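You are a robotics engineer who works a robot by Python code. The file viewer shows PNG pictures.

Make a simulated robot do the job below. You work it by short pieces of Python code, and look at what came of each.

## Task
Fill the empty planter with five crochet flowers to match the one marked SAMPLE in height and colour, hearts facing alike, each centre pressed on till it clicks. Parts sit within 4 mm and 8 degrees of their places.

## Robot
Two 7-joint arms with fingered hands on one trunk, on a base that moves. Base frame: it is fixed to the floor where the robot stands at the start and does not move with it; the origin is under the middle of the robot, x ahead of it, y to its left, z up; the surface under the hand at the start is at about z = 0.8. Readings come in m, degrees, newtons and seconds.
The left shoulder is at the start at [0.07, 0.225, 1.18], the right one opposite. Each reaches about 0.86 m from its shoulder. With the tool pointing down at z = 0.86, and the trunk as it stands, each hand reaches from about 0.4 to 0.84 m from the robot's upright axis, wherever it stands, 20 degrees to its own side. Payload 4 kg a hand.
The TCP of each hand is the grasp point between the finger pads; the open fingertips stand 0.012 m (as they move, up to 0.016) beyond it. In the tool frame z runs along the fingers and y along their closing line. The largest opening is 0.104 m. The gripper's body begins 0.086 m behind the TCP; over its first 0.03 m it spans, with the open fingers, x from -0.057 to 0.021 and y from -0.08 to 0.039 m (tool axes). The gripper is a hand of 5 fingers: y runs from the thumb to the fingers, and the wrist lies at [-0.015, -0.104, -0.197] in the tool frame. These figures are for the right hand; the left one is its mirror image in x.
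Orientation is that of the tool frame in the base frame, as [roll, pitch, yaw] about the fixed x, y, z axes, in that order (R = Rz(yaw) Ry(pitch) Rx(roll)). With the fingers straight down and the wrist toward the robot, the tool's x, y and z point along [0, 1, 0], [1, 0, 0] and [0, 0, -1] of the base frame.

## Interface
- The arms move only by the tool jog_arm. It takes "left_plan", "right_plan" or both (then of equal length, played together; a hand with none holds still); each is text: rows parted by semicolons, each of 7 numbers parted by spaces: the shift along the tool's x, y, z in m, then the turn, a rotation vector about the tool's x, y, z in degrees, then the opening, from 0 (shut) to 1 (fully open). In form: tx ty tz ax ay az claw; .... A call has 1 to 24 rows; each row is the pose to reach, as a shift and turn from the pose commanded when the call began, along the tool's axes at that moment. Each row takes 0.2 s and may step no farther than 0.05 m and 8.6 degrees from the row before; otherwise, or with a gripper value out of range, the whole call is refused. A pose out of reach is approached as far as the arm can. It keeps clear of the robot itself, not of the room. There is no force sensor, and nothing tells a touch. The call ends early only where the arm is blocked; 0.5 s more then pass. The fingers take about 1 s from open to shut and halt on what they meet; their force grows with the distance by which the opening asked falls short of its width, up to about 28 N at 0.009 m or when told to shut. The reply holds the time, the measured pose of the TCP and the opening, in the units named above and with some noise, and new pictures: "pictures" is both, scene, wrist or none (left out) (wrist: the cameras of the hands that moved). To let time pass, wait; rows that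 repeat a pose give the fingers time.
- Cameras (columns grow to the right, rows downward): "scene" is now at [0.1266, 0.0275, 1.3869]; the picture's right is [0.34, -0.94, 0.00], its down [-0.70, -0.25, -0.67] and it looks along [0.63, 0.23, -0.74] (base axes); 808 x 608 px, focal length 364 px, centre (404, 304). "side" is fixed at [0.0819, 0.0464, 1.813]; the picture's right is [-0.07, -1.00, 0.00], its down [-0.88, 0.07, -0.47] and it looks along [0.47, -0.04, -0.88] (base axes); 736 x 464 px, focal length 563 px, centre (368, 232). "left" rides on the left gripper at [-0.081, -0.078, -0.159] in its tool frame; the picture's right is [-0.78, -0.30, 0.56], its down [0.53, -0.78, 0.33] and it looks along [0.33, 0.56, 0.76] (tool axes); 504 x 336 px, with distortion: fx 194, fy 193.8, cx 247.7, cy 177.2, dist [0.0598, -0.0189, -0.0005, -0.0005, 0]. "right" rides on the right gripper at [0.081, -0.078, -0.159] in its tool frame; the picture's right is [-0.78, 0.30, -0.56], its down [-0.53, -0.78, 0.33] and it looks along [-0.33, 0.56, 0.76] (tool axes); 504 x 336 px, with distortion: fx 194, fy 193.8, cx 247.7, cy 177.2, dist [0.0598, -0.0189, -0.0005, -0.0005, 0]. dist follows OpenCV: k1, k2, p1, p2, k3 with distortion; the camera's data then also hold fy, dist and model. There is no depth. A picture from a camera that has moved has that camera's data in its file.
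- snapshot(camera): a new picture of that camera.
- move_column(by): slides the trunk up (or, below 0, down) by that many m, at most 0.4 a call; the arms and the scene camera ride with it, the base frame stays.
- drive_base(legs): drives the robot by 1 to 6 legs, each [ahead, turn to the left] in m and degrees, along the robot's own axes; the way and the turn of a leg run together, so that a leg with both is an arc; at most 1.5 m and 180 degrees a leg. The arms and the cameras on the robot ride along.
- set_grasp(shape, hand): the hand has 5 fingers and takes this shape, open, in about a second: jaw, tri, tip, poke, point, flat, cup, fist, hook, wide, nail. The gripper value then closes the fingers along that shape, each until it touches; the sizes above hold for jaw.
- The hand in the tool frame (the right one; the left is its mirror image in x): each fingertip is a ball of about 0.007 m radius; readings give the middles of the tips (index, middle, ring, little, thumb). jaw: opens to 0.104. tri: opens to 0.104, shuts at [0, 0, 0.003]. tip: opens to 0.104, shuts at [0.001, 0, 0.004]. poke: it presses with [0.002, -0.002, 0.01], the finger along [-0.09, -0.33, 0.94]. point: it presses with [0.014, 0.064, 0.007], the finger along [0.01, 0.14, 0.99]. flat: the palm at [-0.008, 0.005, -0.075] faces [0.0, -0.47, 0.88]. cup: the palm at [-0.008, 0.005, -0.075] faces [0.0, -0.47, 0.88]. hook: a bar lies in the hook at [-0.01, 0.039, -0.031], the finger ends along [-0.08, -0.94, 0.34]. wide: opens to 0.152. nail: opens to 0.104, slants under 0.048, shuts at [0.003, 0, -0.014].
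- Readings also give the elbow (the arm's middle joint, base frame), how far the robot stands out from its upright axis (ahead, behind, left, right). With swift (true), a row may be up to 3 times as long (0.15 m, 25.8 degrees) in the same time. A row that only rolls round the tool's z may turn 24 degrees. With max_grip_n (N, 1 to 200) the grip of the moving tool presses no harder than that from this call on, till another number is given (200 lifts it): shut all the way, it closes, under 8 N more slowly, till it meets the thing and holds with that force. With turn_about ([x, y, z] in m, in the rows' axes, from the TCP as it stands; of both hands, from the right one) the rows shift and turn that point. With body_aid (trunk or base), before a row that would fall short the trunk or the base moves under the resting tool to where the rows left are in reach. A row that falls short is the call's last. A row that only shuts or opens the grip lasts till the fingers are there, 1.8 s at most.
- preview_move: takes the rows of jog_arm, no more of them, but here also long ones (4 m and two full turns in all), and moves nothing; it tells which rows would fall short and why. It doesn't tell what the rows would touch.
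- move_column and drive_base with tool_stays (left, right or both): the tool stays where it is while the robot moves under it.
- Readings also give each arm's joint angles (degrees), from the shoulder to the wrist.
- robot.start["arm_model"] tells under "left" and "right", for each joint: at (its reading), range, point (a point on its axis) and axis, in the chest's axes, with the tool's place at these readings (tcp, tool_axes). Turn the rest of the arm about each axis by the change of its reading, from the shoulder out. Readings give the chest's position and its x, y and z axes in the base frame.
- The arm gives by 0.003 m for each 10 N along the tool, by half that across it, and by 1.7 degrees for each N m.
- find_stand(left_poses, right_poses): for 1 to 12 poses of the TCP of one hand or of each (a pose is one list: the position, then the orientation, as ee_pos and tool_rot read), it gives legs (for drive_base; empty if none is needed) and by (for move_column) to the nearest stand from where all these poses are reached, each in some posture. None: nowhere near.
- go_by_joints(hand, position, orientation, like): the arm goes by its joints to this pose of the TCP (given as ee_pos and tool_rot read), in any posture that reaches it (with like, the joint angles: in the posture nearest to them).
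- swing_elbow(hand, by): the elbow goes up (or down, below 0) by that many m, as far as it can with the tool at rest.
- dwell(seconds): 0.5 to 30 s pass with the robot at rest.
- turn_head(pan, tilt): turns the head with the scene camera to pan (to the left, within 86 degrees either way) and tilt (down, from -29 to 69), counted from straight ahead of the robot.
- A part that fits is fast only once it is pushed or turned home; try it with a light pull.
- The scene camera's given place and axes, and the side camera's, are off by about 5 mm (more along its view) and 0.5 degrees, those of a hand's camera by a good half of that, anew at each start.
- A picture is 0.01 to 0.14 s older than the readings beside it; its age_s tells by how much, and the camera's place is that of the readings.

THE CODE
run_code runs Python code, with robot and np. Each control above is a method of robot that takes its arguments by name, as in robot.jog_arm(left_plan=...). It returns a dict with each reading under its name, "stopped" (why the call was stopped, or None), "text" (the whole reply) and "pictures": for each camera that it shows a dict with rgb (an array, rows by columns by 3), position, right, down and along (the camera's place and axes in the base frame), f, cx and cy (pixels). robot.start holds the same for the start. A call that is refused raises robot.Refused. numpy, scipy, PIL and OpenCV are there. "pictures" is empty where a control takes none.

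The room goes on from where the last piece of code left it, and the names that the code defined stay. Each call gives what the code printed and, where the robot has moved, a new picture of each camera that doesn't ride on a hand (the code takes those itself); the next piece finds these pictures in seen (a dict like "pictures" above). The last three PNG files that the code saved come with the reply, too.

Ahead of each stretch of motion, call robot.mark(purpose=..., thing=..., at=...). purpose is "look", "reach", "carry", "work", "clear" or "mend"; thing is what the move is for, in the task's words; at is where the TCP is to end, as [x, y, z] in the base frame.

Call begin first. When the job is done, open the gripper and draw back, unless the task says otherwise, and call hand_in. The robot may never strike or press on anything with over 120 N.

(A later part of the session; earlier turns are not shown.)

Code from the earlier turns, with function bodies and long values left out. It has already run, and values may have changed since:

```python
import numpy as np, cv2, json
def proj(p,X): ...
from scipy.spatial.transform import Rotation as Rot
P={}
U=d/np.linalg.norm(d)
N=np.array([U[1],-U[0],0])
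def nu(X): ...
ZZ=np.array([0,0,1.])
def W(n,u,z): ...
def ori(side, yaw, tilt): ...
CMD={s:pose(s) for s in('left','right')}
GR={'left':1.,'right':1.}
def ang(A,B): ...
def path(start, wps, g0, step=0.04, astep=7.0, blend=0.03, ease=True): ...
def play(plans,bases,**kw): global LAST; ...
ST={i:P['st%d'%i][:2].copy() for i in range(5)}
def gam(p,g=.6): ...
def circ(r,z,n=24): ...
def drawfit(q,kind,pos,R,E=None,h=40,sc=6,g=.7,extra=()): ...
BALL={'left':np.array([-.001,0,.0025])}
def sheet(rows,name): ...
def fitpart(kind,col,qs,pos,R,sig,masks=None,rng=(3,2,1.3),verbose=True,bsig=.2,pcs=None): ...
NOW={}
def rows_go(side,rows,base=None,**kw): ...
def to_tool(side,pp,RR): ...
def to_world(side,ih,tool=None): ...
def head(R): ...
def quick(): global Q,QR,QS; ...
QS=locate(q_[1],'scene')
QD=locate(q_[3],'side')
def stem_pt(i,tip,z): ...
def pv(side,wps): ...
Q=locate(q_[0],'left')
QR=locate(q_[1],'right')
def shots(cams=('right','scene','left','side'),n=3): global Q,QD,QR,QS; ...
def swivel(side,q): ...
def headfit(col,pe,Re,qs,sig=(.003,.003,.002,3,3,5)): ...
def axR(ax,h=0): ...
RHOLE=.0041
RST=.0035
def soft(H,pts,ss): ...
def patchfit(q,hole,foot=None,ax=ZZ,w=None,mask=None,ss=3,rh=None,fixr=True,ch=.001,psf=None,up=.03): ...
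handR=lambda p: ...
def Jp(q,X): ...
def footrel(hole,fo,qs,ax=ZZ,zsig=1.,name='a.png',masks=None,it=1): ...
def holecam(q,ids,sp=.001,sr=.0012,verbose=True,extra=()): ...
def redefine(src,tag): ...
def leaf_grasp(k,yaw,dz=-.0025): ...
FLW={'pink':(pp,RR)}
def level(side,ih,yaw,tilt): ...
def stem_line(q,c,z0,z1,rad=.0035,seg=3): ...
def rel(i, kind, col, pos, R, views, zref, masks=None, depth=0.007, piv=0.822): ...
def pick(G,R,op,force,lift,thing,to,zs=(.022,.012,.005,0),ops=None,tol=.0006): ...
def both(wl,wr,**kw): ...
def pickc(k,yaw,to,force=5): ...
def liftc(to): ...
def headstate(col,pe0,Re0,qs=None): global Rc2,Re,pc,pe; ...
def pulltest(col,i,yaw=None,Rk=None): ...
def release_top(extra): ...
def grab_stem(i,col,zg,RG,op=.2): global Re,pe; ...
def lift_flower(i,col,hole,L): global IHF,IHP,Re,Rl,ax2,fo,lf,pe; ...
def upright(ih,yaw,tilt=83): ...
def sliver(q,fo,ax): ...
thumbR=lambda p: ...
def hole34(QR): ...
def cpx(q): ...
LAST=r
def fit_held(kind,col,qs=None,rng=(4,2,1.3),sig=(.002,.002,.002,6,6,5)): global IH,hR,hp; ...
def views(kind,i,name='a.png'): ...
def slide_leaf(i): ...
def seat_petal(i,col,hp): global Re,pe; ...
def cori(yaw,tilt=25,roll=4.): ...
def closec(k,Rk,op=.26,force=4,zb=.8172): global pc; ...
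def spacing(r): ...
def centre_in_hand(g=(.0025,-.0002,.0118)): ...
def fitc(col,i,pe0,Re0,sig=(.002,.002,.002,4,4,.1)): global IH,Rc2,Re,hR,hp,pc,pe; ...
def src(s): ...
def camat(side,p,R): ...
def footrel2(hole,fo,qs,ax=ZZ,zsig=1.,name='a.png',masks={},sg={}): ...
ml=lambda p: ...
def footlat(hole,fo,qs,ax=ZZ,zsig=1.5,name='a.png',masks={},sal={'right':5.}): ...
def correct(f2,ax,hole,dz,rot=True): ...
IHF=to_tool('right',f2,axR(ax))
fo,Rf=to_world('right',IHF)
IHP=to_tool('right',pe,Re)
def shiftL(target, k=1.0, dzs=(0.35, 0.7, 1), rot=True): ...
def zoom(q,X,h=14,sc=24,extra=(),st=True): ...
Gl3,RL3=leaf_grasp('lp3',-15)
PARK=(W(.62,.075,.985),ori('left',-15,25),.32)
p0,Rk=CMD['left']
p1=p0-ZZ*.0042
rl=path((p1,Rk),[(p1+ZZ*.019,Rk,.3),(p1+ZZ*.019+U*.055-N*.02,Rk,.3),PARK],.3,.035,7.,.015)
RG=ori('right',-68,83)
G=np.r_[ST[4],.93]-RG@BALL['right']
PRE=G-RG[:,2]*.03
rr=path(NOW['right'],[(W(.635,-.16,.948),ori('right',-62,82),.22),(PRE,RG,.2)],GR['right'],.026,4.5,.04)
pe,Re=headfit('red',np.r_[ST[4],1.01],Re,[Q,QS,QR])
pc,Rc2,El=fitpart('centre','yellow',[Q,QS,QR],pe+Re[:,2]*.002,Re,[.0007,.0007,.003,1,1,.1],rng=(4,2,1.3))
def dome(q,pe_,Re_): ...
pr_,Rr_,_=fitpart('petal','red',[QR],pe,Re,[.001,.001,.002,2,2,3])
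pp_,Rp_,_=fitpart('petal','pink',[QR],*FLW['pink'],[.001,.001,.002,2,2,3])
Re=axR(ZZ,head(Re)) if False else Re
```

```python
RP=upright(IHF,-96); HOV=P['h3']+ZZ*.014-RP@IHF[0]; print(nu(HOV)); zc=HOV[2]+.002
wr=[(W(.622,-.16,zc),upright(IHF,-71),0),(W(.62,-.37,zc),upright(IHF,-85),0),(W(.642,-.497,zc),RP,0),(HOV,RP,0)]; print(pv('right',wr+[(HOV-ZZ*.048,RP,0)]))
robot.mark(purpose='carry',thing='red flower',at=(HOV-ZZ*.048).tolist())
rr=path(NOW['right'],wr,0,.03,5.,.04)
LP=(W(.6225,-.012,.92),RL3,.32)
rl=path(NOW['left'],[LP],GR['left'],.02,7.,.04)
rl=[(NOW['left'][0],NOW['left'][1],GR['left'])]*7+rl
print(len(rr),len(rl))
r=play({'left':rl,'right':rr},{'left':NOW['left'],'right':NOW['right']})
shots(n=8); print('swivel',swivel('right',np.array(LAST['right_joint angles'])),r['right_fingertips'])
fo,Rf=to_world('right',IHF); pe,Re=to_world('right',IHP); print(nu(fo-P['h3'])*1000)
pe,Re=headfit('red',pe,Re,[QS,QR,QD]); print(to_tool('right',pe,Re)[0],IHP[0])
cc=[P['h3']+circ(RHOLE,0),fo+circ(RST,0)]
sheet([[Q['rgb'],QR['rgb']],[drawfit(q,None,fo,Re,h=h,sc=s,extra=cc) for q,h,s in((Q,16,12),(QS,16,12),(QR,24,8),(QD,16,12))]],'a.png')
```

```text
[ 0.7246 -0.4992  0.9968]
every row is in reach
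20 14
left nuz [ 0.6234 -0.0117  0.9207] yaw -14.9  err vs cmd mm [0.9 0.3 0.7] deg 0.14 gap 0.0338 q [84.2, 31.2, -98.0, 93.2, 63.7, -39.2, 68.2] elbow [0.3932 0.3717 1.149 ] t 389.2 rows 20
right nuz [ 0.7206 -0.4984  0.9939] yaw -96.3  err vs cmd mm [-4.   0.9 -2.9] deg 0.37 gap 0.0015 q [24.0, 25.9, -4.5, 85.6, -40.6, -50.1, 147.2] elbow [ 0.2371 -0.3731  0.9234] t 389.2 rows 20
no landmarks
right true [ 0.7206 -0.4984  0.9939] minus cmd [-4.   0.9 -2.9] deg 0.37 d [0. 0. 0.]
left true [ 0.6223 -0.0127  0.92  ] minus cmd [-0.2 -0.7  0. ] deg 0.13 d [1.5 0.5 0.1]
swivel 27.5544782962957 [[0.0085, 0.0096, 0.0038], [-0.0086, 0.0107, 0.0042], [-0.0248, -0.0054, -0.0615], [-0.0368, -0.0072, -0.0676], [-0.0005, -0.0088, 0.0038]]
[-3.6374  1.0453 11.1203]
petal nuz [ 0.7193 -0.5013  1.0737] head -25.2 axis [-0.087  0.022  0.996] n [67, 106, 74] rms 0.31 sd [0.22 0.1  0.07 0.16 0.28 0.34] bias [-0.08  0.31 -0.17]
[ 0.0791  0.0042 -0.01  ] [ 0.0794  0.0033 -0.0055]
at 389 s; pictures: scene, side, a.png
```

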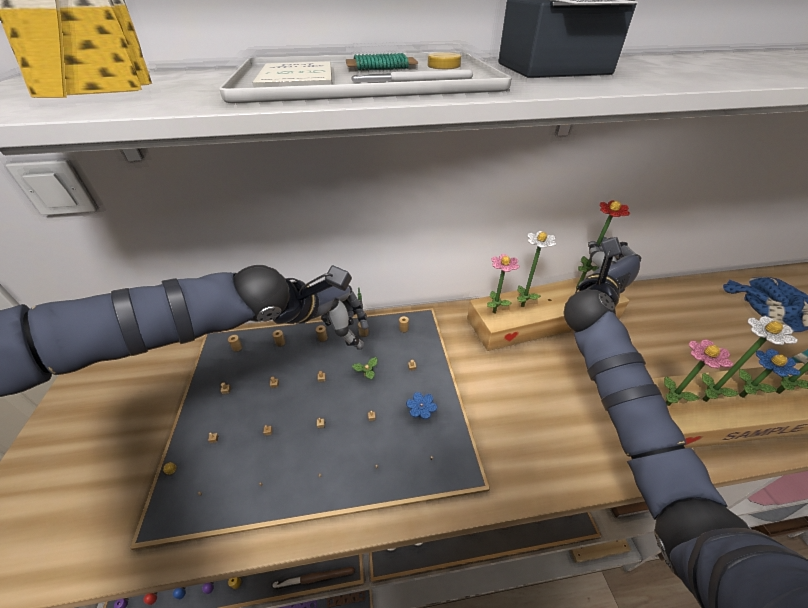

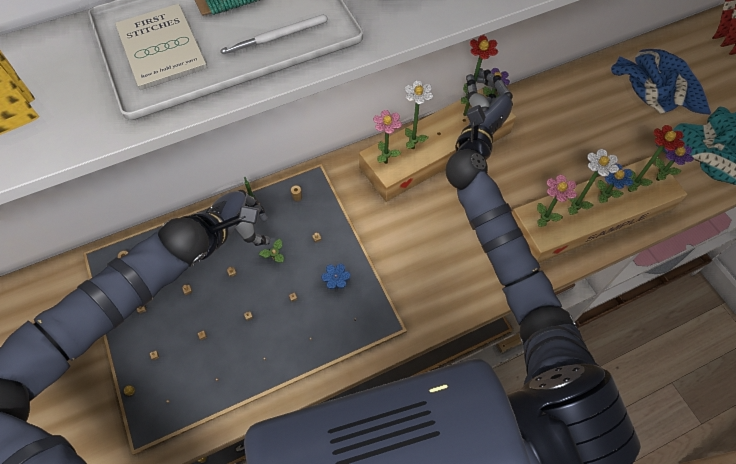

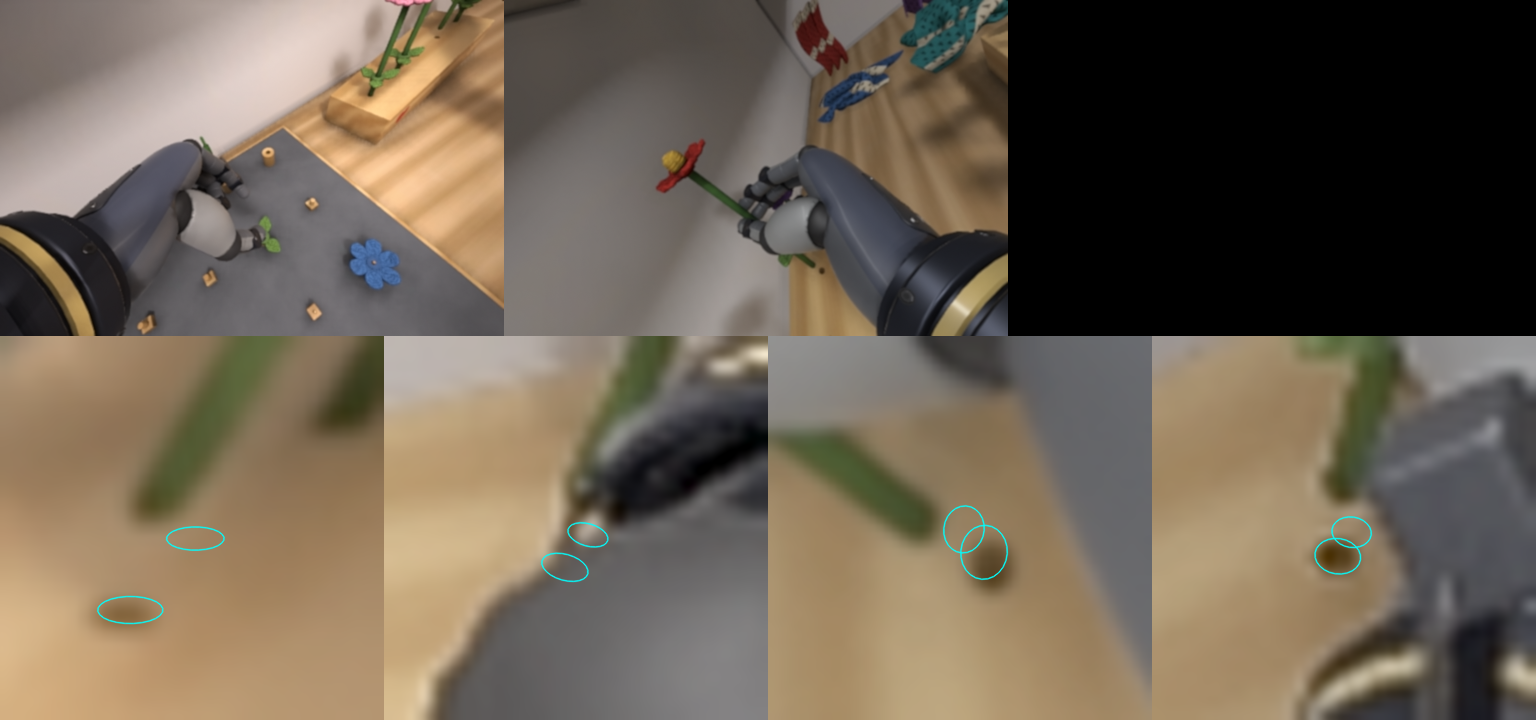

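```python
f1=fo+N*.008+ZZ*.0005; ax=(pe-f1)/np.linalg.norm(pe-f1)
hd=proj(QD,P['h3']); md=lambda p:p[:,0]>hd[0]+2.6
f2=footlat(P['h3'],f1,[Q,QR,QD],ax,masks={'side':md},sal={'right':.6,'left':.8,'side':1.})
ax=(pe-f2)/np.linalg.norm(pe-f2); print(nu(ax),np.linalg.norm(pe-f2),nu(Re[:,2]))
print('grip point in tool',to_tool('right',f2+ax*.1235,Re)[0])
```

```text
left [-0.49  0.41  0.44 -0.48] e 3.2 lateral dir [-0.93 -0.36] mm 0.65 along px 1.23
right [ 1.05  2.07  0.82 -0.65] e 4.2 lateral dir [-0.53 -0.85] mm 2.62 along px 1.73
side [-0.16  0.04  0.97 -0.63] e 5.7 lateral dir [-0.63 -0.78] mm 2.06 along px 0.89
foot - hole mm [ 4.96 -2.3  11.56] sd [0.43 0.41 0.76] res [-0.  -0.1 -0.4  0.1  0.5  0.  -0. ]
[-0.0682  0.0132  0.9976] 0.2033303313145321 [-0.0872  0.0221  0.9959]
grip point in tool [0.0006 0.0035 0.0045]
at 389 s; pictures: a.png
```

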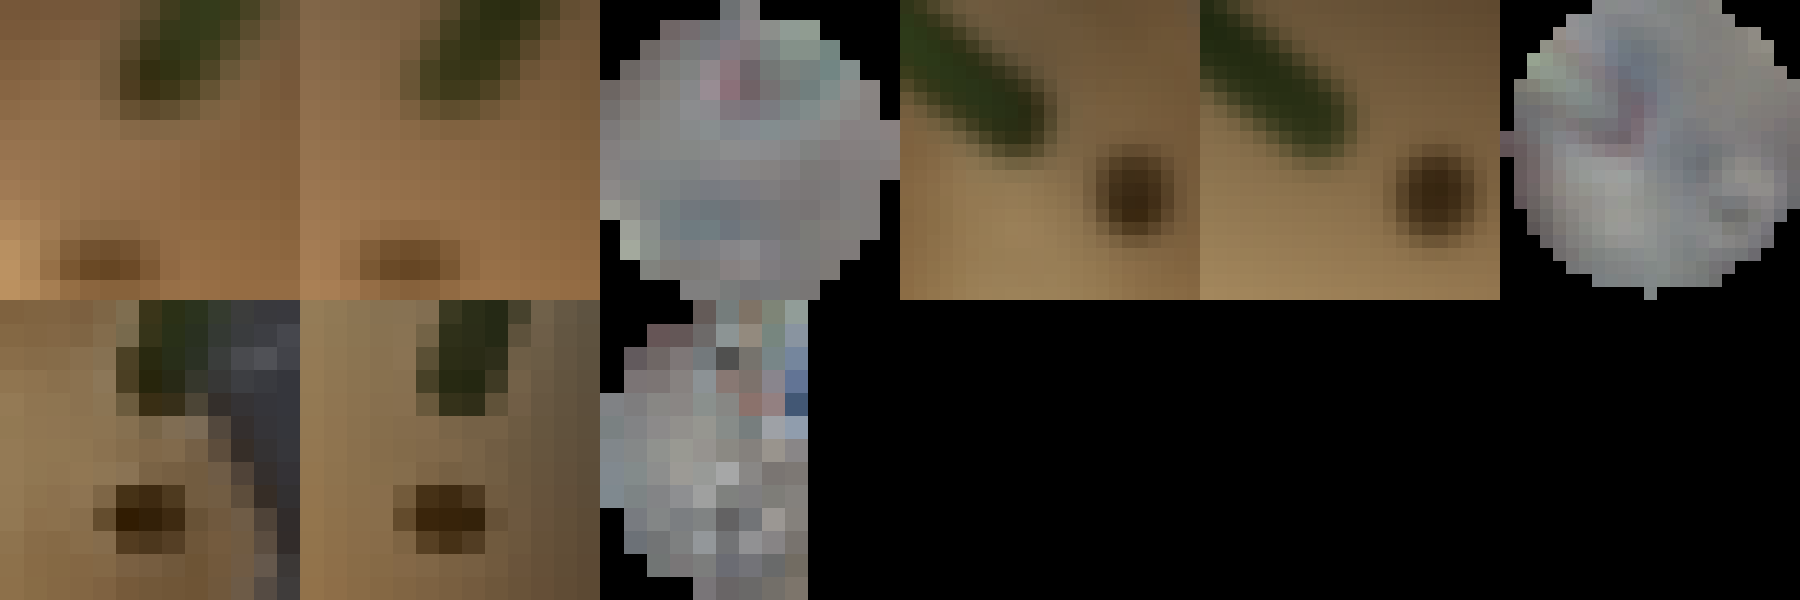

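```python
for c in('pink','white'):
    a=headfit(c,*FLW[c],[QS,QD]); print(c,'moved mm',nu(a[0]-FLW[c][0])*1000)
QRh=holecam(QR,[3]); 
IHF=to_tool('right',f2,axR(ax)); IHP=to_tool('right',pe,Re); c0=cpx(QR); f0px=proj(QR,f2)
p0,R0=CMD['right']; p1,R1=correct(f2,ax,P['h3'],-.002); print(nu(p1-p0)*1000)
r=rows_go('right',path((p0,R0),[(p1,R1,0)],0,.003,1.5),base=CMD['right'])
shots(n=8); print(r['right_fingertips'],'centre px',cpx(QR)-c0)
fo,Rf=to_world('right',IHF); pe,Re=to_world('right',IHP); print(nu(fo-P['h3'])*1000)
pe,Re=headfit('red',pe,Re,[QS,QR,QD]); print(to_tool('right',pe,Re)[0],IHP[0])
cc=[P['h3']+circ(RHOLE,0),fo+circ(RST,0)]
sheet([[drawfit(q,None,fo,Re,h=h,sc=s,extra=cc) for q,h,s in((Q,16,12),(QS,16,12),(QR,24,8),(QD,16,12))]],'b.png')
f2=footlat(P['h3'],fo,[Q,QR],ZZ,sal={'right':1.5,'left':.8,'side':1.})
```

```text
petal nuz [ 0.7017 -0.2998  0.9863] head 47.3 axis [-0.01  -0.014  1.   ] n [63, 71] rms 0.45 sd [0.58 0.17 0.54 0.69 0.7  0.62] bias [-0.03 -0.14]
pink moved mm [ 0.9073 -0.2526 -0.6078]
petal nuz [ 0.7084 -0.3659  1.0286] head -21.2 axis [-0.013  0.009  1.   ] n [62, 67] rms 0.27 sd [0.53 0.18 0.42 0.56 0.62 0.59] bias [-0.2  -0.28]
white moved mm [ 0.571  -0.4121 -0.5756]
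holecam right [-0.7  -1.78  1.1   0.84 -0.4  -0.11] res [-0.02 -0.05]
[ 3.4517  0.6804 -1.3655]
right nuz [ 0.7265 -0.4981  0.9924] yaw -96.3  err vs cmd mm [-1.6  0.4 -3. ] deg 0.61 gap 0.0015 q [25.8, 27.0, -5.8, 85.9, -35.0, -53.8, 142.0] elbow [ 0.2447 -0.3797  0.9293] t 390.7 rows 5
no landmarks
right true [ 0.7265 -0.4981  0.9924] minus cmd [-1.6  0.4 -3. ] deg 0.61 d [0. 0. 0.]
left true [ 0.6222 -0.0127  0.9201] minus cmd [-0.3 -0.7  0.1] deg 0.13 d [1.5 0.6 0.1]
[[0.0085, 0.0096, 0.0038], [-0.0086, 0.0107, 0.0042], [-0.0248, -0.0054, -0.0615], [-0.0368, -0.0072, -0.0676], [-0.0005, -0.0088, 0.0038]] centre px [0.3679 0.0771]
[2.5733 0.404  9.4256]
petal nuz [ 0.7295 -0.5022  1.0722] head -25.1 axis [-0.017  0.004  1.   ] n [62, 110, 53] rms 0.43 sd [0.3  0.11 0.09 0.17 0.27 0.41] bias [-0.06  0.28 -0.02]
[ 0.0791  0.0038 -0.0111] [ 0.0791  0.0042 -0.01  ]
left [-0.5   0.28  0.69  0.62] e 3.5 lateral dir [-0.93 -0.35] mm 2.00 along px 0.27
right [-0.4   1.81  1.26  1.84] e 3.8 lateral dir [-0.56 -0.83] mm 1.22 along px -1.35
foot - hole mm [0.42 0.39 9.37] sd [0.49 0.51 0.89] res [ 0.  -0.  -0.   0.1 -0. ]
at 391 s; pictures: scene, side, b.png, a.png
```

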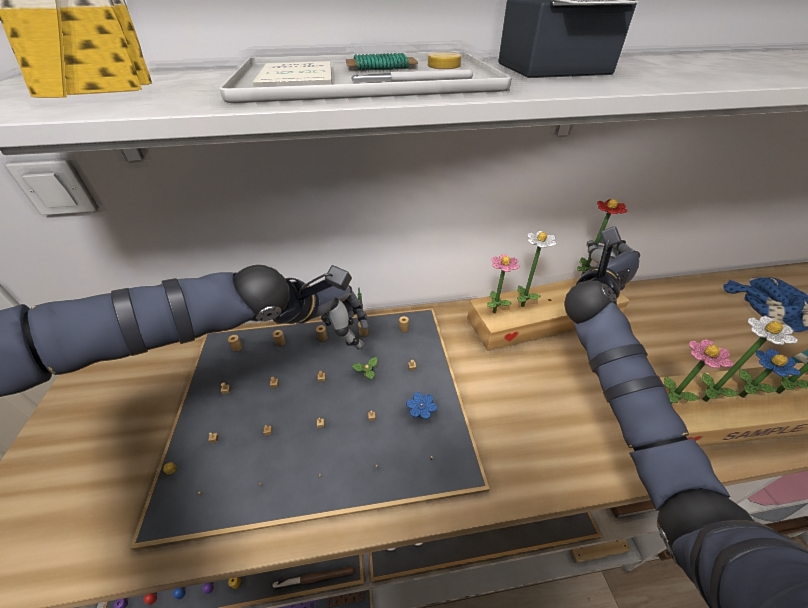

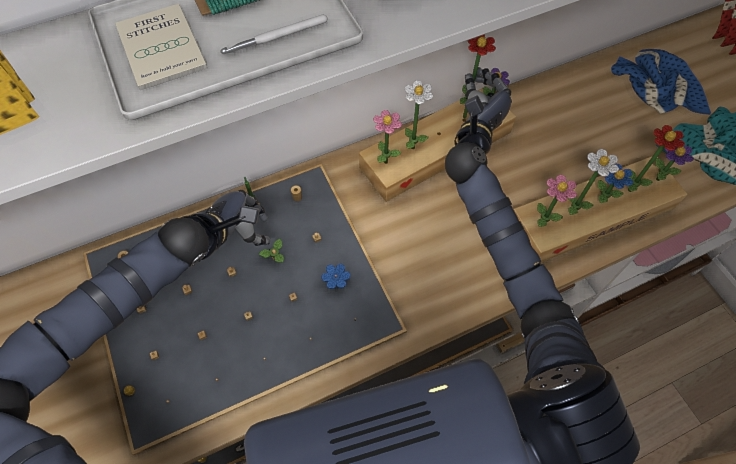

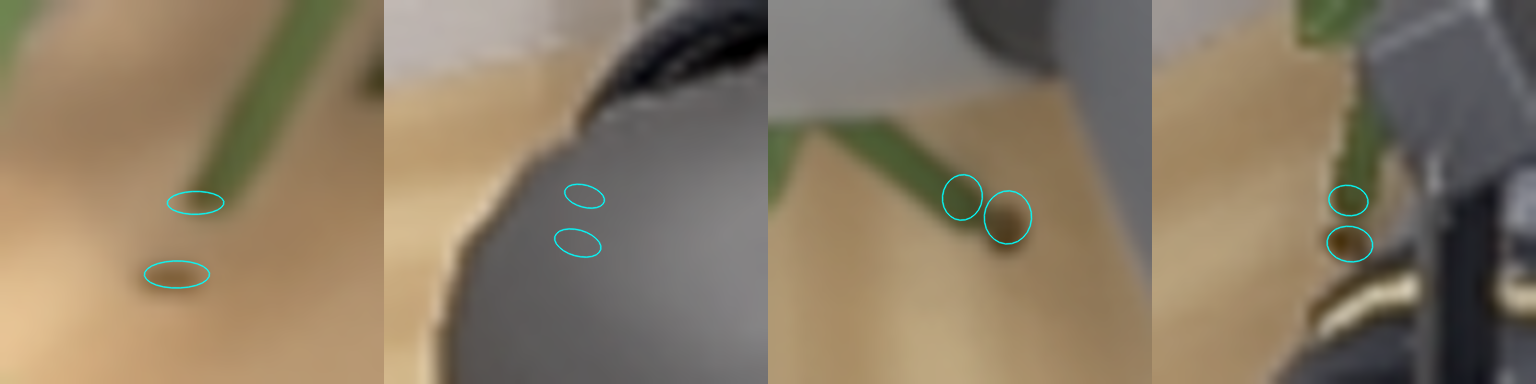

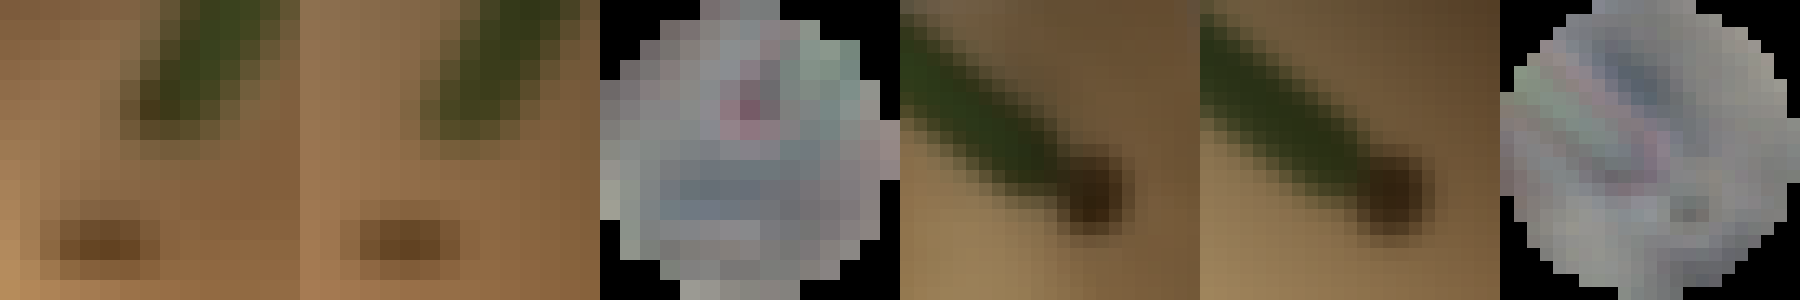

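```python
c0=cpx(QR); IHP=to_tool('right',pe,Re); pe1=pe.copy()
p0,R0=CMD['right']; p1=p0-N*.0004-U*.0004
r=rows_go('right',[(p1-ZZ*z,R0,0) for z in(.003,.007,.0105,.014)],base=CMD['right'])
shots(n=4); print(r['right_fingertips'],'centre px shift',cpx(QR)-c0)
pe,Re=headfit('red',pe-ZZ*.014,Re,[QS,QR,QD]); print(to_tool('right',pe,Re)[0],IHP[0],nu(pe-pe1)*1000)
cc=[P['h3']+circ(RHOLE,0)]
sheet([[drawfit(q,None,P['h3'],Re,h=h,sc=s,extra=cc) for q,h,s in((Q,16,12),(QR,24,8),(QD,16,12))]],'a.png')
```

```text
right nuz [ 0.7241 -0.4973  0.9812] yaw -96.3  err vs cmd mm [-3.5  1.7 -0.2] deg 0.64 gap 0.0 q [25.0, 26.3, -5.6, 84.7, -36.7, -52.3, 143.7] elbow [ 0.2379 -0.3756  0.9252] t 391.9 rows 4
no landmarks
right true [ 0.7241 -0.4973  0.9812] minus cmd [-3.5  1.7 -0.2] deg 0.64 d [0. 0. 0.]
left true [ 0.6219 -0.0124  0.9203] minus cmd [-0.6 -0.4  0.3] deg 0.11 d [1.6 0.5 0.1]
[[0.0089, 0.0098, 0.0057], [-0.008, 0.0096, 0.0042], [-0.0248, -0.0054, -0.0615], [-0.0368, -0.0072, -0.0676], [-0.0005, -0.0088, 0.0038]] centre px shift [-3.3973  2.411 ]
petal nuz [ 0.7329 -0.5018  1.061 ] head -21.8 axis [0.011 0.024 1.   ] n [60, 106, 68] rms 0.38 sd [0.25 0.12 0.08 0.17 0.31 0.44] bias [-0.17  0.09 -0.2 ]
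[ 0.0802  0.0038 -0.0052] [ 0.0791  0.0038 -0.0111] [  3.4178   0.3285 -11.1973]
at 392 s; pictures: scene, side, a.png
```

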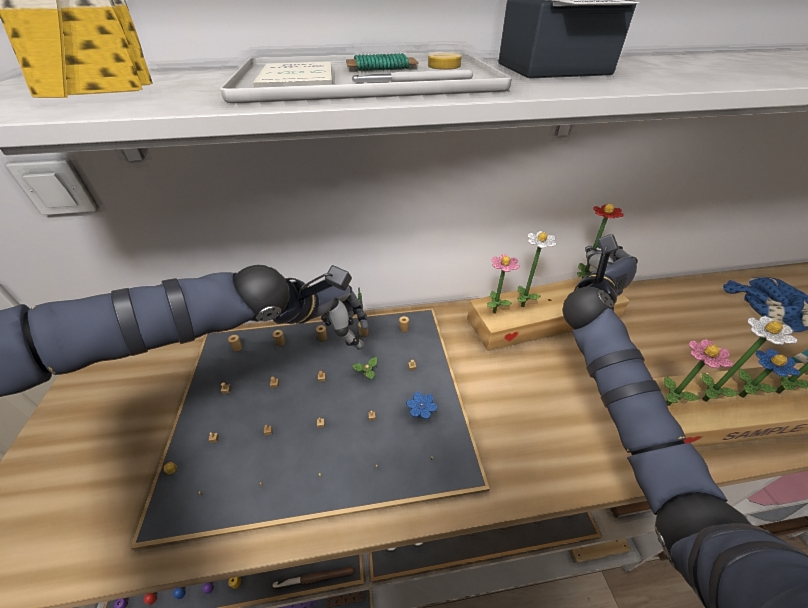

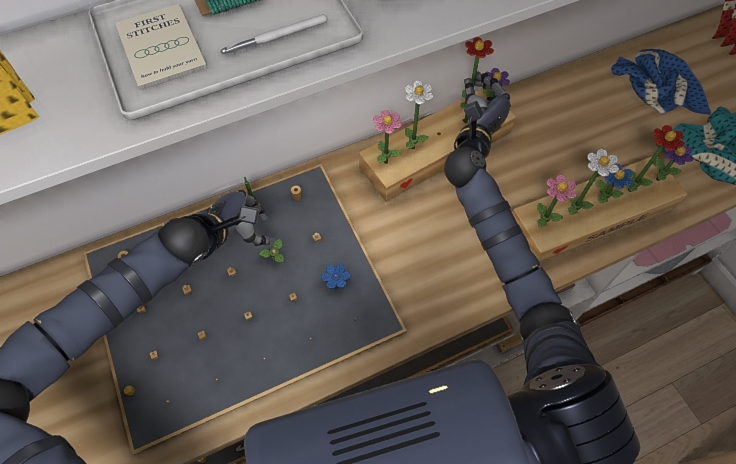

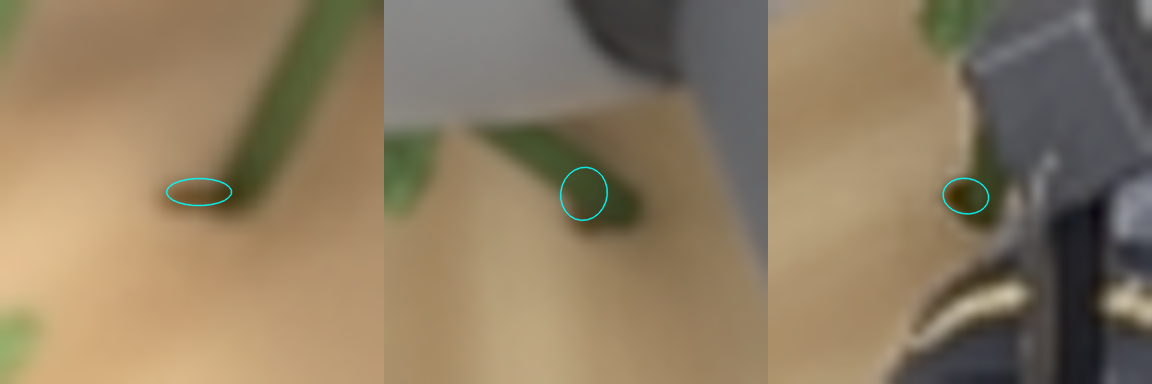

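```python
shots(n=8); f1=P['h3']-N*.006-U*.001; ax=(pe-f1)/np.linalg.norm(pe-f1)
f2=footlat(P['h3'],f1,[Q,QR],ax,zsig=.2,sal={'right':.5,'left':.5})
ax=(pe-f2)/np.linalg.norm(pe-f2); print(nu(ax),np.linalg.norm(pe-f2))
a=headfit('purple',*FLW['purple'],[QD]); print(nu(FLW['purple'][0]))
sheet([[cv2.resize(gam(QR,.7)['rgb'][130:320,130:360],None,fx=4,fy=4,interpolation=cv2.INTER_CUBIC),drawfit(QD,None,P['h3']+ZZ*.1,None,h=45,sc=7)]],'b.png')
```

```text
no landmarks
right true [ 0.7241 -0.4973  0.9812] minus cmd [-3.5  1.7 -0.2] deg 0.64 d [0. 0. 0.]
left true [ 0.6219 -0.0124  0.9203] minus cmd [-0.6 -0.4  0.3] deg 0.10 d [1.6 0.5 0.1]
left [-0.35  0.37 -1.3   1.24] e 5.3 lateral dir [-0.94 -0.34] mm -0.67 along px -1.22
right [1.43 1.88 1.69 3.11] e 6.0 lateral dir [-0.59 -0.81] mm -1.02 along px -0.95
foot - hole mm [-5.99  0.43 -0.08] sd [0.36 0.39 0.19] res [ 0.5  1.2 -0.6  0.4 -0.4]
[ 0.0528 -0.0031  0.9986] 0.20215060415897973
petal nuz [ 0.7384 -0.5694  0.946 ] head -82.8 axis [-0.02   0.008  1.   ] n [37] rms 0.13 sd [1.57 0.78 1.66 1.7  1.57 1.42] bias [-0.]
[ 0.7387 -0.5694  0.946 ]
at 392 s; pictures: a.png, b.png
```

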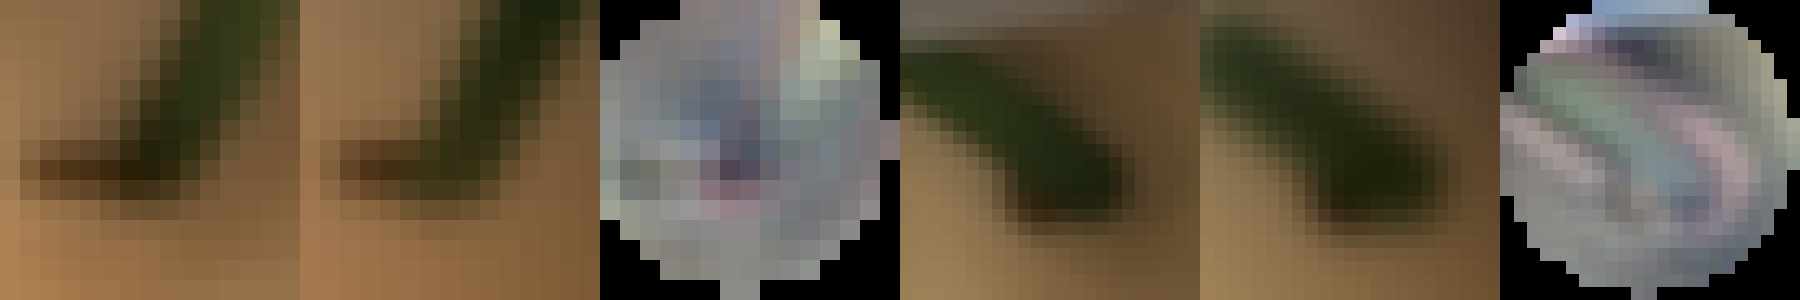

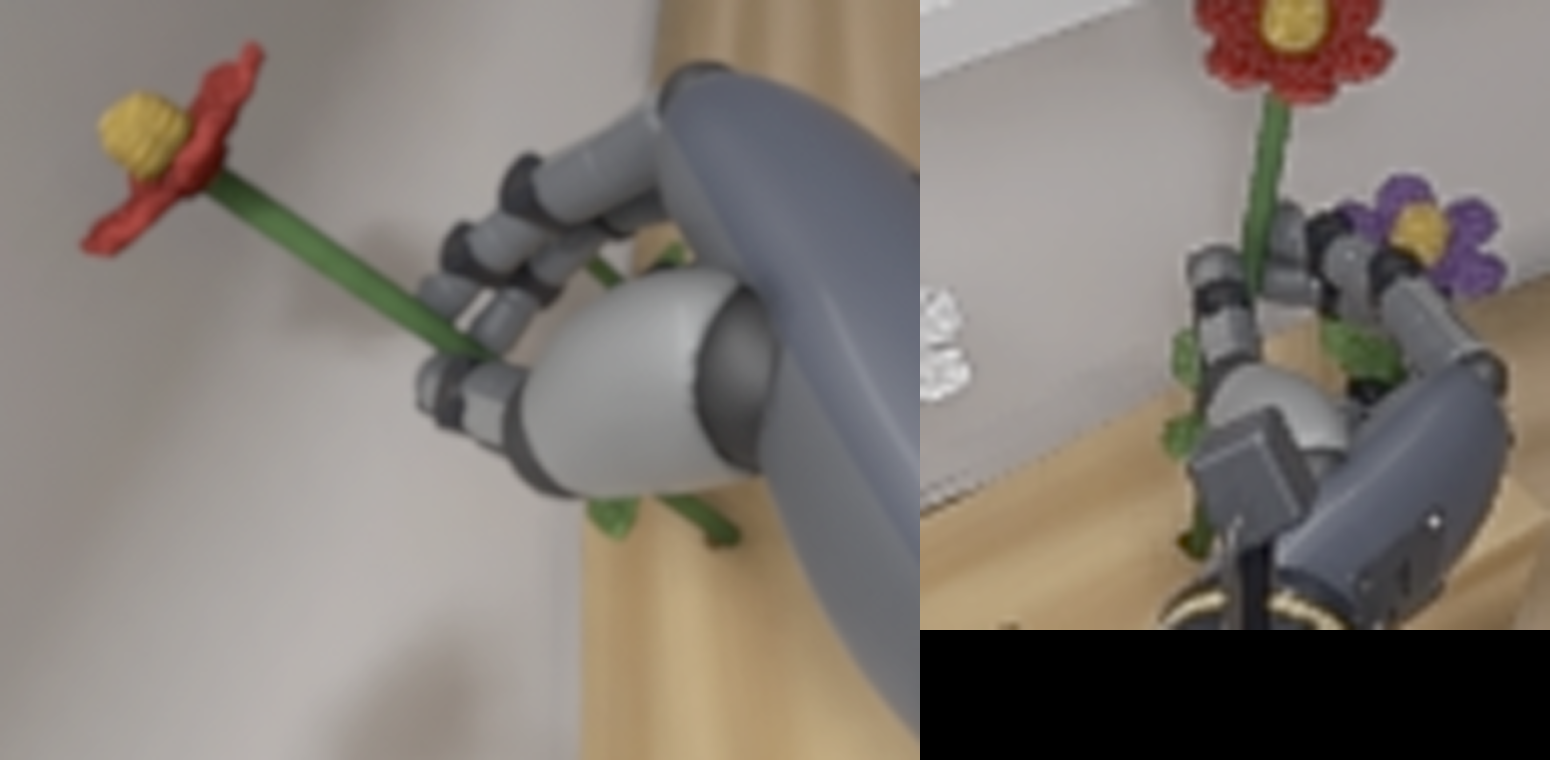

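```python
robot.mark(purpose='mend',thing='red flower',at=(NOW['right'][0]+ZZ*.004).tolist())
IHF=to_tool('right',f2,axR(ax)); IHP=to_tool('right',pe,Re); c0=cpx(QR)
p0,R0=CMD['right']; axh=(ax+ZZ*.0)/1; axh=ax-N*.018; axh/=np.linalg.norm(axh)
p1,R1=correct(f2,axh,P['h3'],.0065); print(nu(p1-p0)*1000,ang(R0,R1))
Rm=R0@Rot.from_rotvec(Rot.from_matrix(R0.T@R1).as_rotvec()/2).as_matrix()
r=rows_go('right',[(p0+ZZ*.004,R0,0),((p0+p1)/2+ZZ*.003,Rm,0),(p1,R1,0)],base=CMD['right'],max_grip_n=5)
shots(n=8); print(r['right_fingertips'],'centre px',cpx(QR)-c0)
fo,Rf=to_world('right',IHF); pe,Re=to_world('right',IHP); print(nu(fo-P['h3'])*1000)
pe,Re=headfit('red',pe,Re,[QS,QR,QD]); print(to_tool('right',pe,Re)[0],IHP[0])
cc=[P['h3']+circ(RHOLE,0),fo+circ(RST,0)]
sheet([[drawfit(q,None,fo,Re,h=h,sc=s,extra=cc) for q,h,s in((Q,16,12),(QR,24,8),(QD,16,12))]],'b.png')
f2=footlat(P['h3'],fo,[Q,QR],(pe-fo)/np.linalg.norm(pe-fo),sal={'right':3,'left':.8,'side':1.})
```

```text
[ 1.7456 -0.0552  6.4798] 2.0007970179552053
right nuz [ 0.7271 -0.4976  0.9868] yaw -96.1  err vs cmd mm [-2.3  1.4 -1.1] deg 0.42 gap 0.0017 q [25.0, 25.9, -5.3, 84.3, -38.7, -51.0, 145.7] elbow [ 0.2412 -0.3761  0.9247] t 392.9 rows 3
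no landmarks
right true [ 0.7271 -0.4976  0.9868] minus cmd [-2.3  1.4 -1.1] deg 0.42 d [0. 0. 0.]
left true [ 0.6222 -0.0127  0.92  ] minus cmd [-0.3 -0.7  0. ] deg 0.13 d [ 1.6  0.6 -0. ]
[[0.0091, 0.0109, 0.0046], [-0.009, 0.0097, 0.0038], [-0.0251, -0.0042, -0.0642], [-0.037, -0.0061, -0.0695], [-0.0008, -0.0091, 0.0034]] centre px [ 4.4024 -3.7246]
[ 1.0342 -0.6392  5.4665]
petal nuz [ 0.7269 -0.5025  1.0664] head -21.7 axis [-0.051 -0.003  0.999] n [64, 117, 72] rms 0.45 sd [0.24 0.11 0.07 0.17 0.26 0.34] bias [-0.06  0.17 -0.15]
[ 0.0788  0.0052 -0.0113] [ 0.0802  0.0038 -0.0052]
left [ 0.13 -2.06  0.62  6.28] e 8.3 lateral dir [-0.94 -0.35] mm 7.49 along px -7.06
right [-0.89  1.42 -1.55  4.45] e 4.2 lateral dir [-0.57 -0.82] mm -3.53 along px -1.25
foot - hole mm [-11.68  12.36   2.6 ] sd [0.5  0.52 0.92] res [-0.5  2.4  0.  -4.5 -1.9]
at 393 s; pictures: scene, side, b.png, a.png
```

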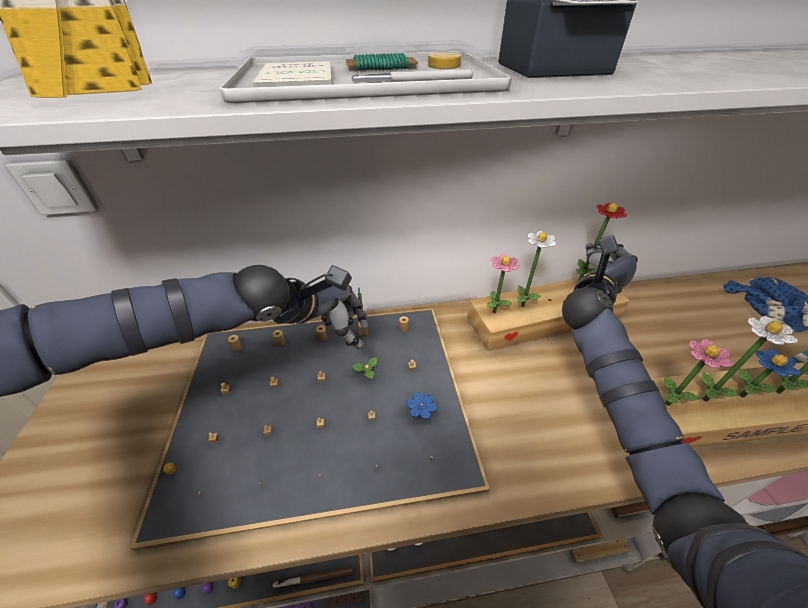

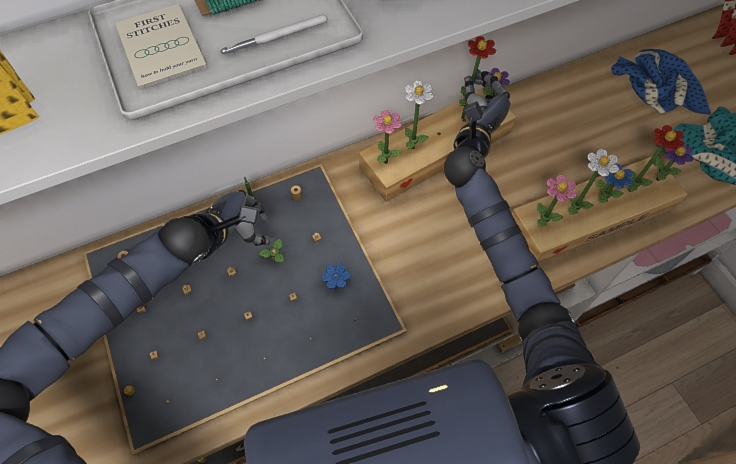

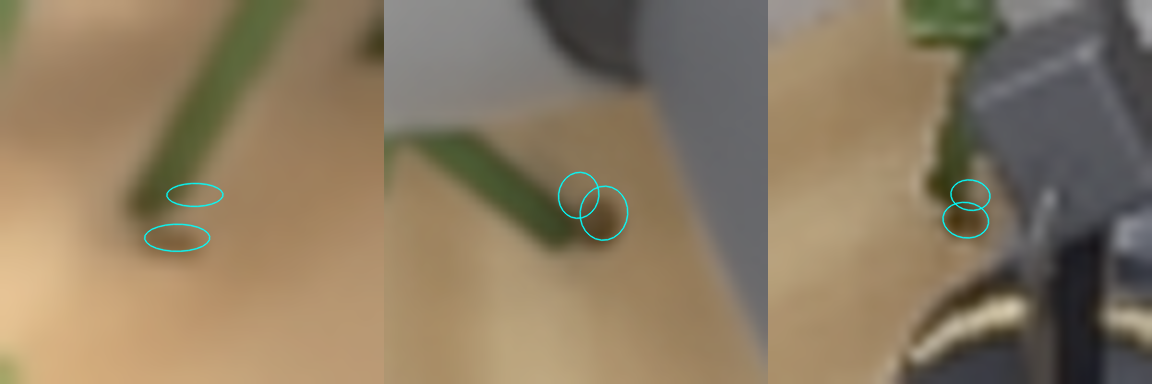

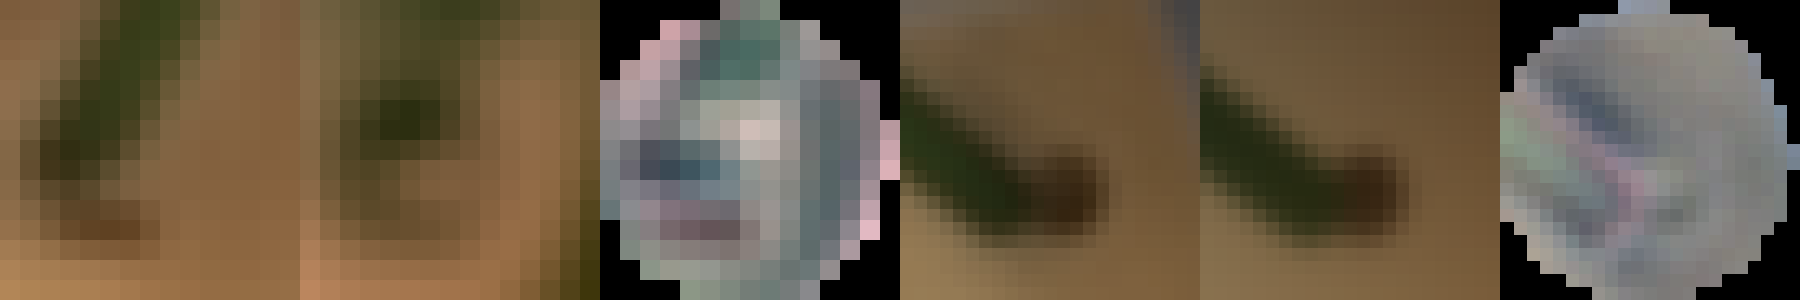

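```python
f1=P['h3']+N*.005+U*.0015+ZZ*.0045
for it in range(2):
    ax=(pe-f1)/np.linalg.norm(pe-f1); f1=footlat(P['h3'],f1,[Q,QR],ax,zsig=.7,sal={'right':1.5,'left':.8,'side':1.})
f2=f1; ax=(pe-f2)/np.linalg.norm(pe-f2); print(nu(ax),np.linalg.norm(pe-f2))
```

```text
left [-0.56  0.41 -1.35  1.8 ] e 5.1 lateral dir [-0.93 -0.36] mm -0.04 along px -1.60
right [-0.93  1.49  0.69  2.32] e 4.3 lateral dir [-0.55 -0.84] mm 0.33 along px -1.80
foot - hole mm [5.02 1.22 3.71] sd [0.48 0.48 0.59] res [ 0.4  1.5 -0.4  1.  -1.1]
left [-0.52  0.45 -1.23  1.5 ] e 5.2 lateral dir [-0.93 -0.36] mm -0.21 along px -1.26
right [-0.92  1.48  0.38  2.29] e 4.3 lateral dir [-0.55 -0.84] mm 0.12 along px -1.53
foot - hole mm [5.19 1.07 3.09] sd [0.49 0.48 0.59] res [ 0.3  1.1 -0.3  0.9 -0.9]
[-0.0318 -0.0093  0.9994] 0.20418074631660887
at 393 s; pictures: a.png
```

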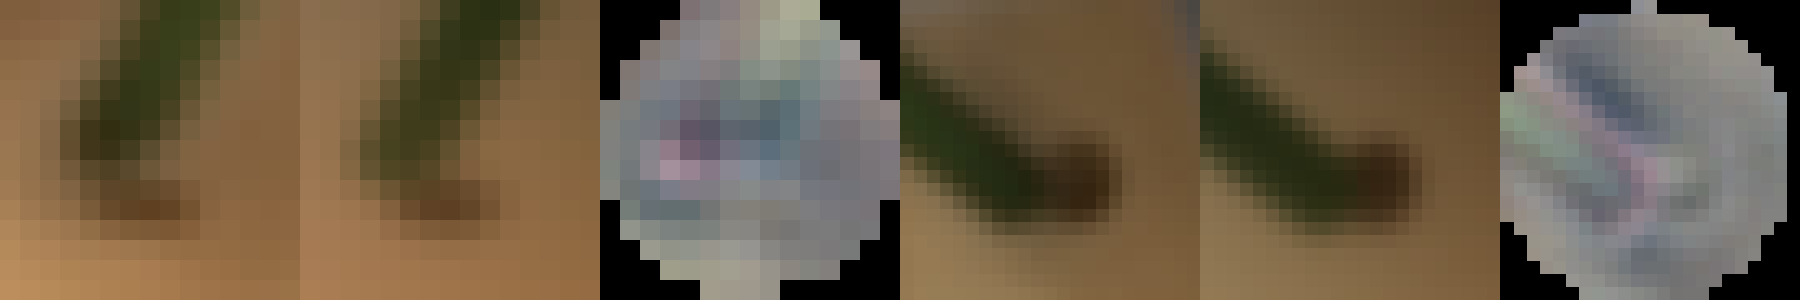

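```python
f2[2]=pe[2]-.2026
IHF=to_tool('right',f2,axR(ax)); IHP=to_tool('right',pe,Re); c0=cpx(QR); pe1=pe.copy()
p0,R0=CMD['right']; p1,R1=correct(f2,ax,P['h3'],-.0005); print(nu(p1-p0)*1000,ang(R0,R1))
r=rows_go('right',path((p0,R0),[(p1,R1,0)],0,.003,1.0,ease=False),base=CMD['right'])
shots(n=8); print(r['right_fingertips'],'centre px',cpx(QR)-c0)
fo,Rf=to_world('right',IHF); pe,Re=to_world('right',IHP); print(nu(fo-P['h3'])*1000)
pe,Re=headfit('red',pe,Re,[QS,QR,QD]); print(to_tool('right',pe,Re)[0],IHP[0])
cc=[P['h3']+circ(RHOLE,0),fo+circ(RST,0)]
sheet([[drawfit(q,None,fo,Re,h=h,sc=s,extra=cc) for q,h,s in((Q,16,12),(QR,24,8),(QD,16,12))]],'b.png')
fo=P['h3'].copy(); fo[2]=pe[2]-.2026
f2=footlat(P['h3'],fo,[Q,QR],(pe-fo)/np.linalg.norm(pe-fo),zsig=.5,sal={'right':3,'left':1.5,'side':1.})
```

```text
[-1.2702  0.0699 -0.3943] 1.9001380390900107
right nuz [ 0.7257 -0.4969  0.9845] yaw -96.2  err vs cmd mm [-2.4  2.  -3. ] deg 0.49 gap 0.0017 q [25.2, 26.3, -5.5, 84.9, -37.0, -52.3, 143.2] elbow [ 0.2422 -0.3738  0.9241] t 393.6 rows 2
no landmarks
right true [ 0.7257 -0.4969  0.9845] minus cmd [-2.4  2.  -3. ] deg 0.49 d [0. 0. 0.]
left true [ 0.6222 -0.0127  0.9201] minus cmd [-0.3 -0.7  0.1] deg 0.13 d [ 1.6  0.6 -0. ]
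[[0.0091, 0.0109, 0.0046], [-0.009, 0.0097, 0.0038], [-0.0251, -0.0042, -0.0642], [-0.037, -0.0061, -0.0695], [-0.0008, -0.0091, 0.0034]] centre px [0.0577 0.0464]
[-0.2111  0.8151  2.1518]
petal nuz [ 0.7295 -0.503   1.0639] head -22.0 axis [-0.01   0.012  1.   ] n [60, 106, 72] rms 0.53 sd [0.26 0.15 0.09 0.18 0.31 0.5 ] bias [-0.12  0.42 -0.04]
[ 0.0789  0.0069 -0.0097] [ 0.0788  0.0052 -0.0113]
left [-0.64 -0.05 -0.62  0.13] e 4.9 lateral dir [-0.94 -0.35] mm 0.17 along px -0.14
right [ 0.38  2.71 -0.57  1.86] e 5.0 lateral dir [-0.58 -0.82] mm 0.12 along px 1.28
foot - hole mm [-0.14 -0.05  2.06] sd [0.51 0.54 0.49] res [-0.1  0.1  0.  -0.4  0. ]
at 394 s; pictures: scene, side, b.png, a.png
```

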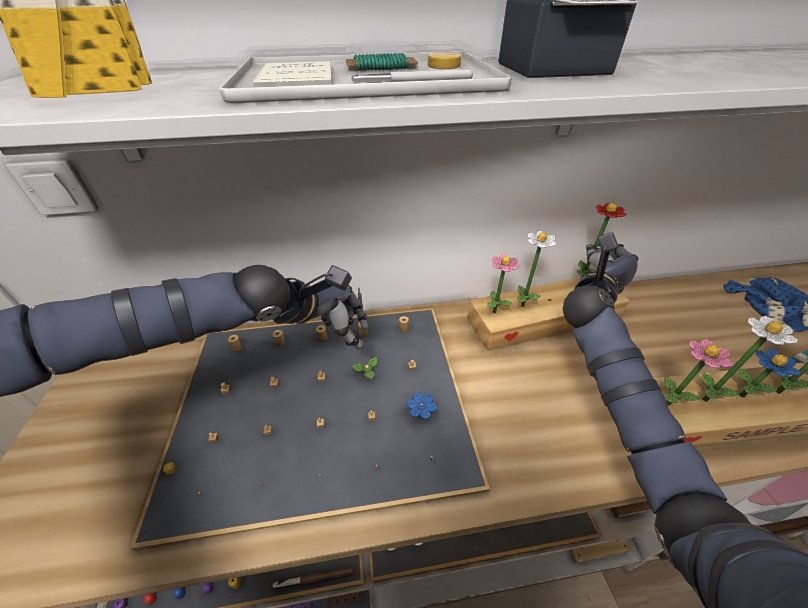

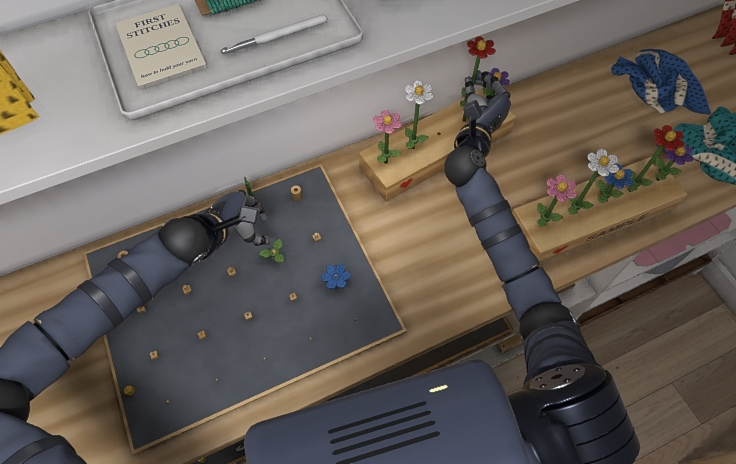

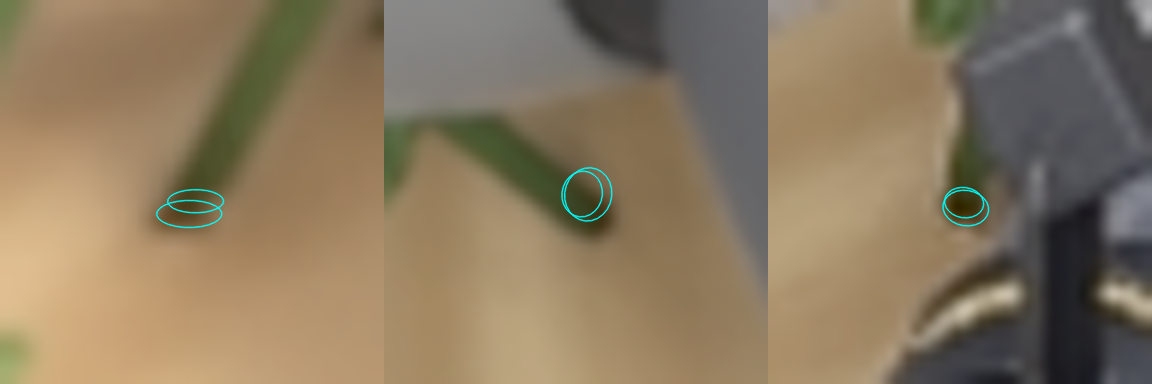

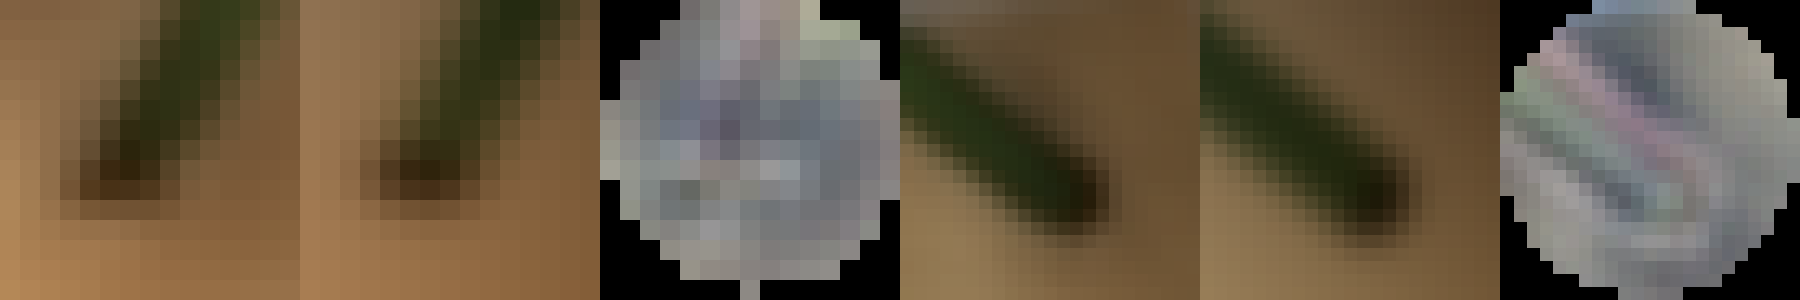

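```python
robot.mark(purpose='carry',thing='red flower',at=(NOW['right'][0]-ZZ*.037).tolist())
c0=cpx(QR); IHP=to_tool('right',pe,Re); pe1=pe.copy(); p0,R0=CMD['right']
r=rows_go('right',[(p0-ZZ*z+N*.0002,R0,0) for z in(.002,.004,.0062)],base=CMD['right'])
shots(n=4); print(r['right_fingertips'],'centre px shift',cpx(QR)-c0)
pe,Re=headfit('red',pe-ZZ*.006,Re,[QS,QR,QD]); print(to_tool('right',pe,Re)[0],IHP[0],nu(pe-pe1)*1000)
cc=[P['h3']+circ(RHOLE,0)]
sheet([[drawfit(q,None,P['h3'],Re,h=h,sc=s,extra=cc) for q,h,s in((Q,16,12),(QR,24,8),(QD,16,12))]],'a.png')
```

```text
right nuz [ 0.7247 -0.498   0.9812] yaw -96.2  err vs cmd mm [-3.6  0.9 -0.1] deg 0.59 gap 0.0016 q [24.9, 26.1, -5.4, 84.4, -37.8, -51.7, 143.9] elbow [ 0.2402 -0.3745  0.9228] t 394.5 rows 3
no landmarks
right true [ 0.7247 -0.498   0.9812] minus cmd [-3.6  0.9 -0.1] deg 0.59 d [0. 0. 0.]
left true [ 0.6219 -0.0122  0.92  ] minus cmd [-0.6 -0.2  0. ] deg 0.12 d [0.9 1.1 0. ]
[[0.0091, 0.0109, 0.0046], [-0.009, 0.0097, 0.0038], [-0.0251, -0.0042, -0.0642], [-0.037, -0.0061, -0.0695], [-0.0008, -0.0091, 0.0034]] centre px shift [-0.1997 -1.2291]
petal nuz [ 0.7273 -0.5029  1.0614] head -22.0 axis [-0.026  0.001  1.   ] n [60, 117, 73] rms 0.32 sd [0.24 0.1  0.08 0.16 0.25 0.37] bias [-0.07  0.37 -0.18]
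[ 0.0794  0.0058 -0.0109] [ 0.0789  0.0069 -0.0097] [-2.1756  0.1622 -2.4993]
at 395 s; pictures: scene, side, a.png
```

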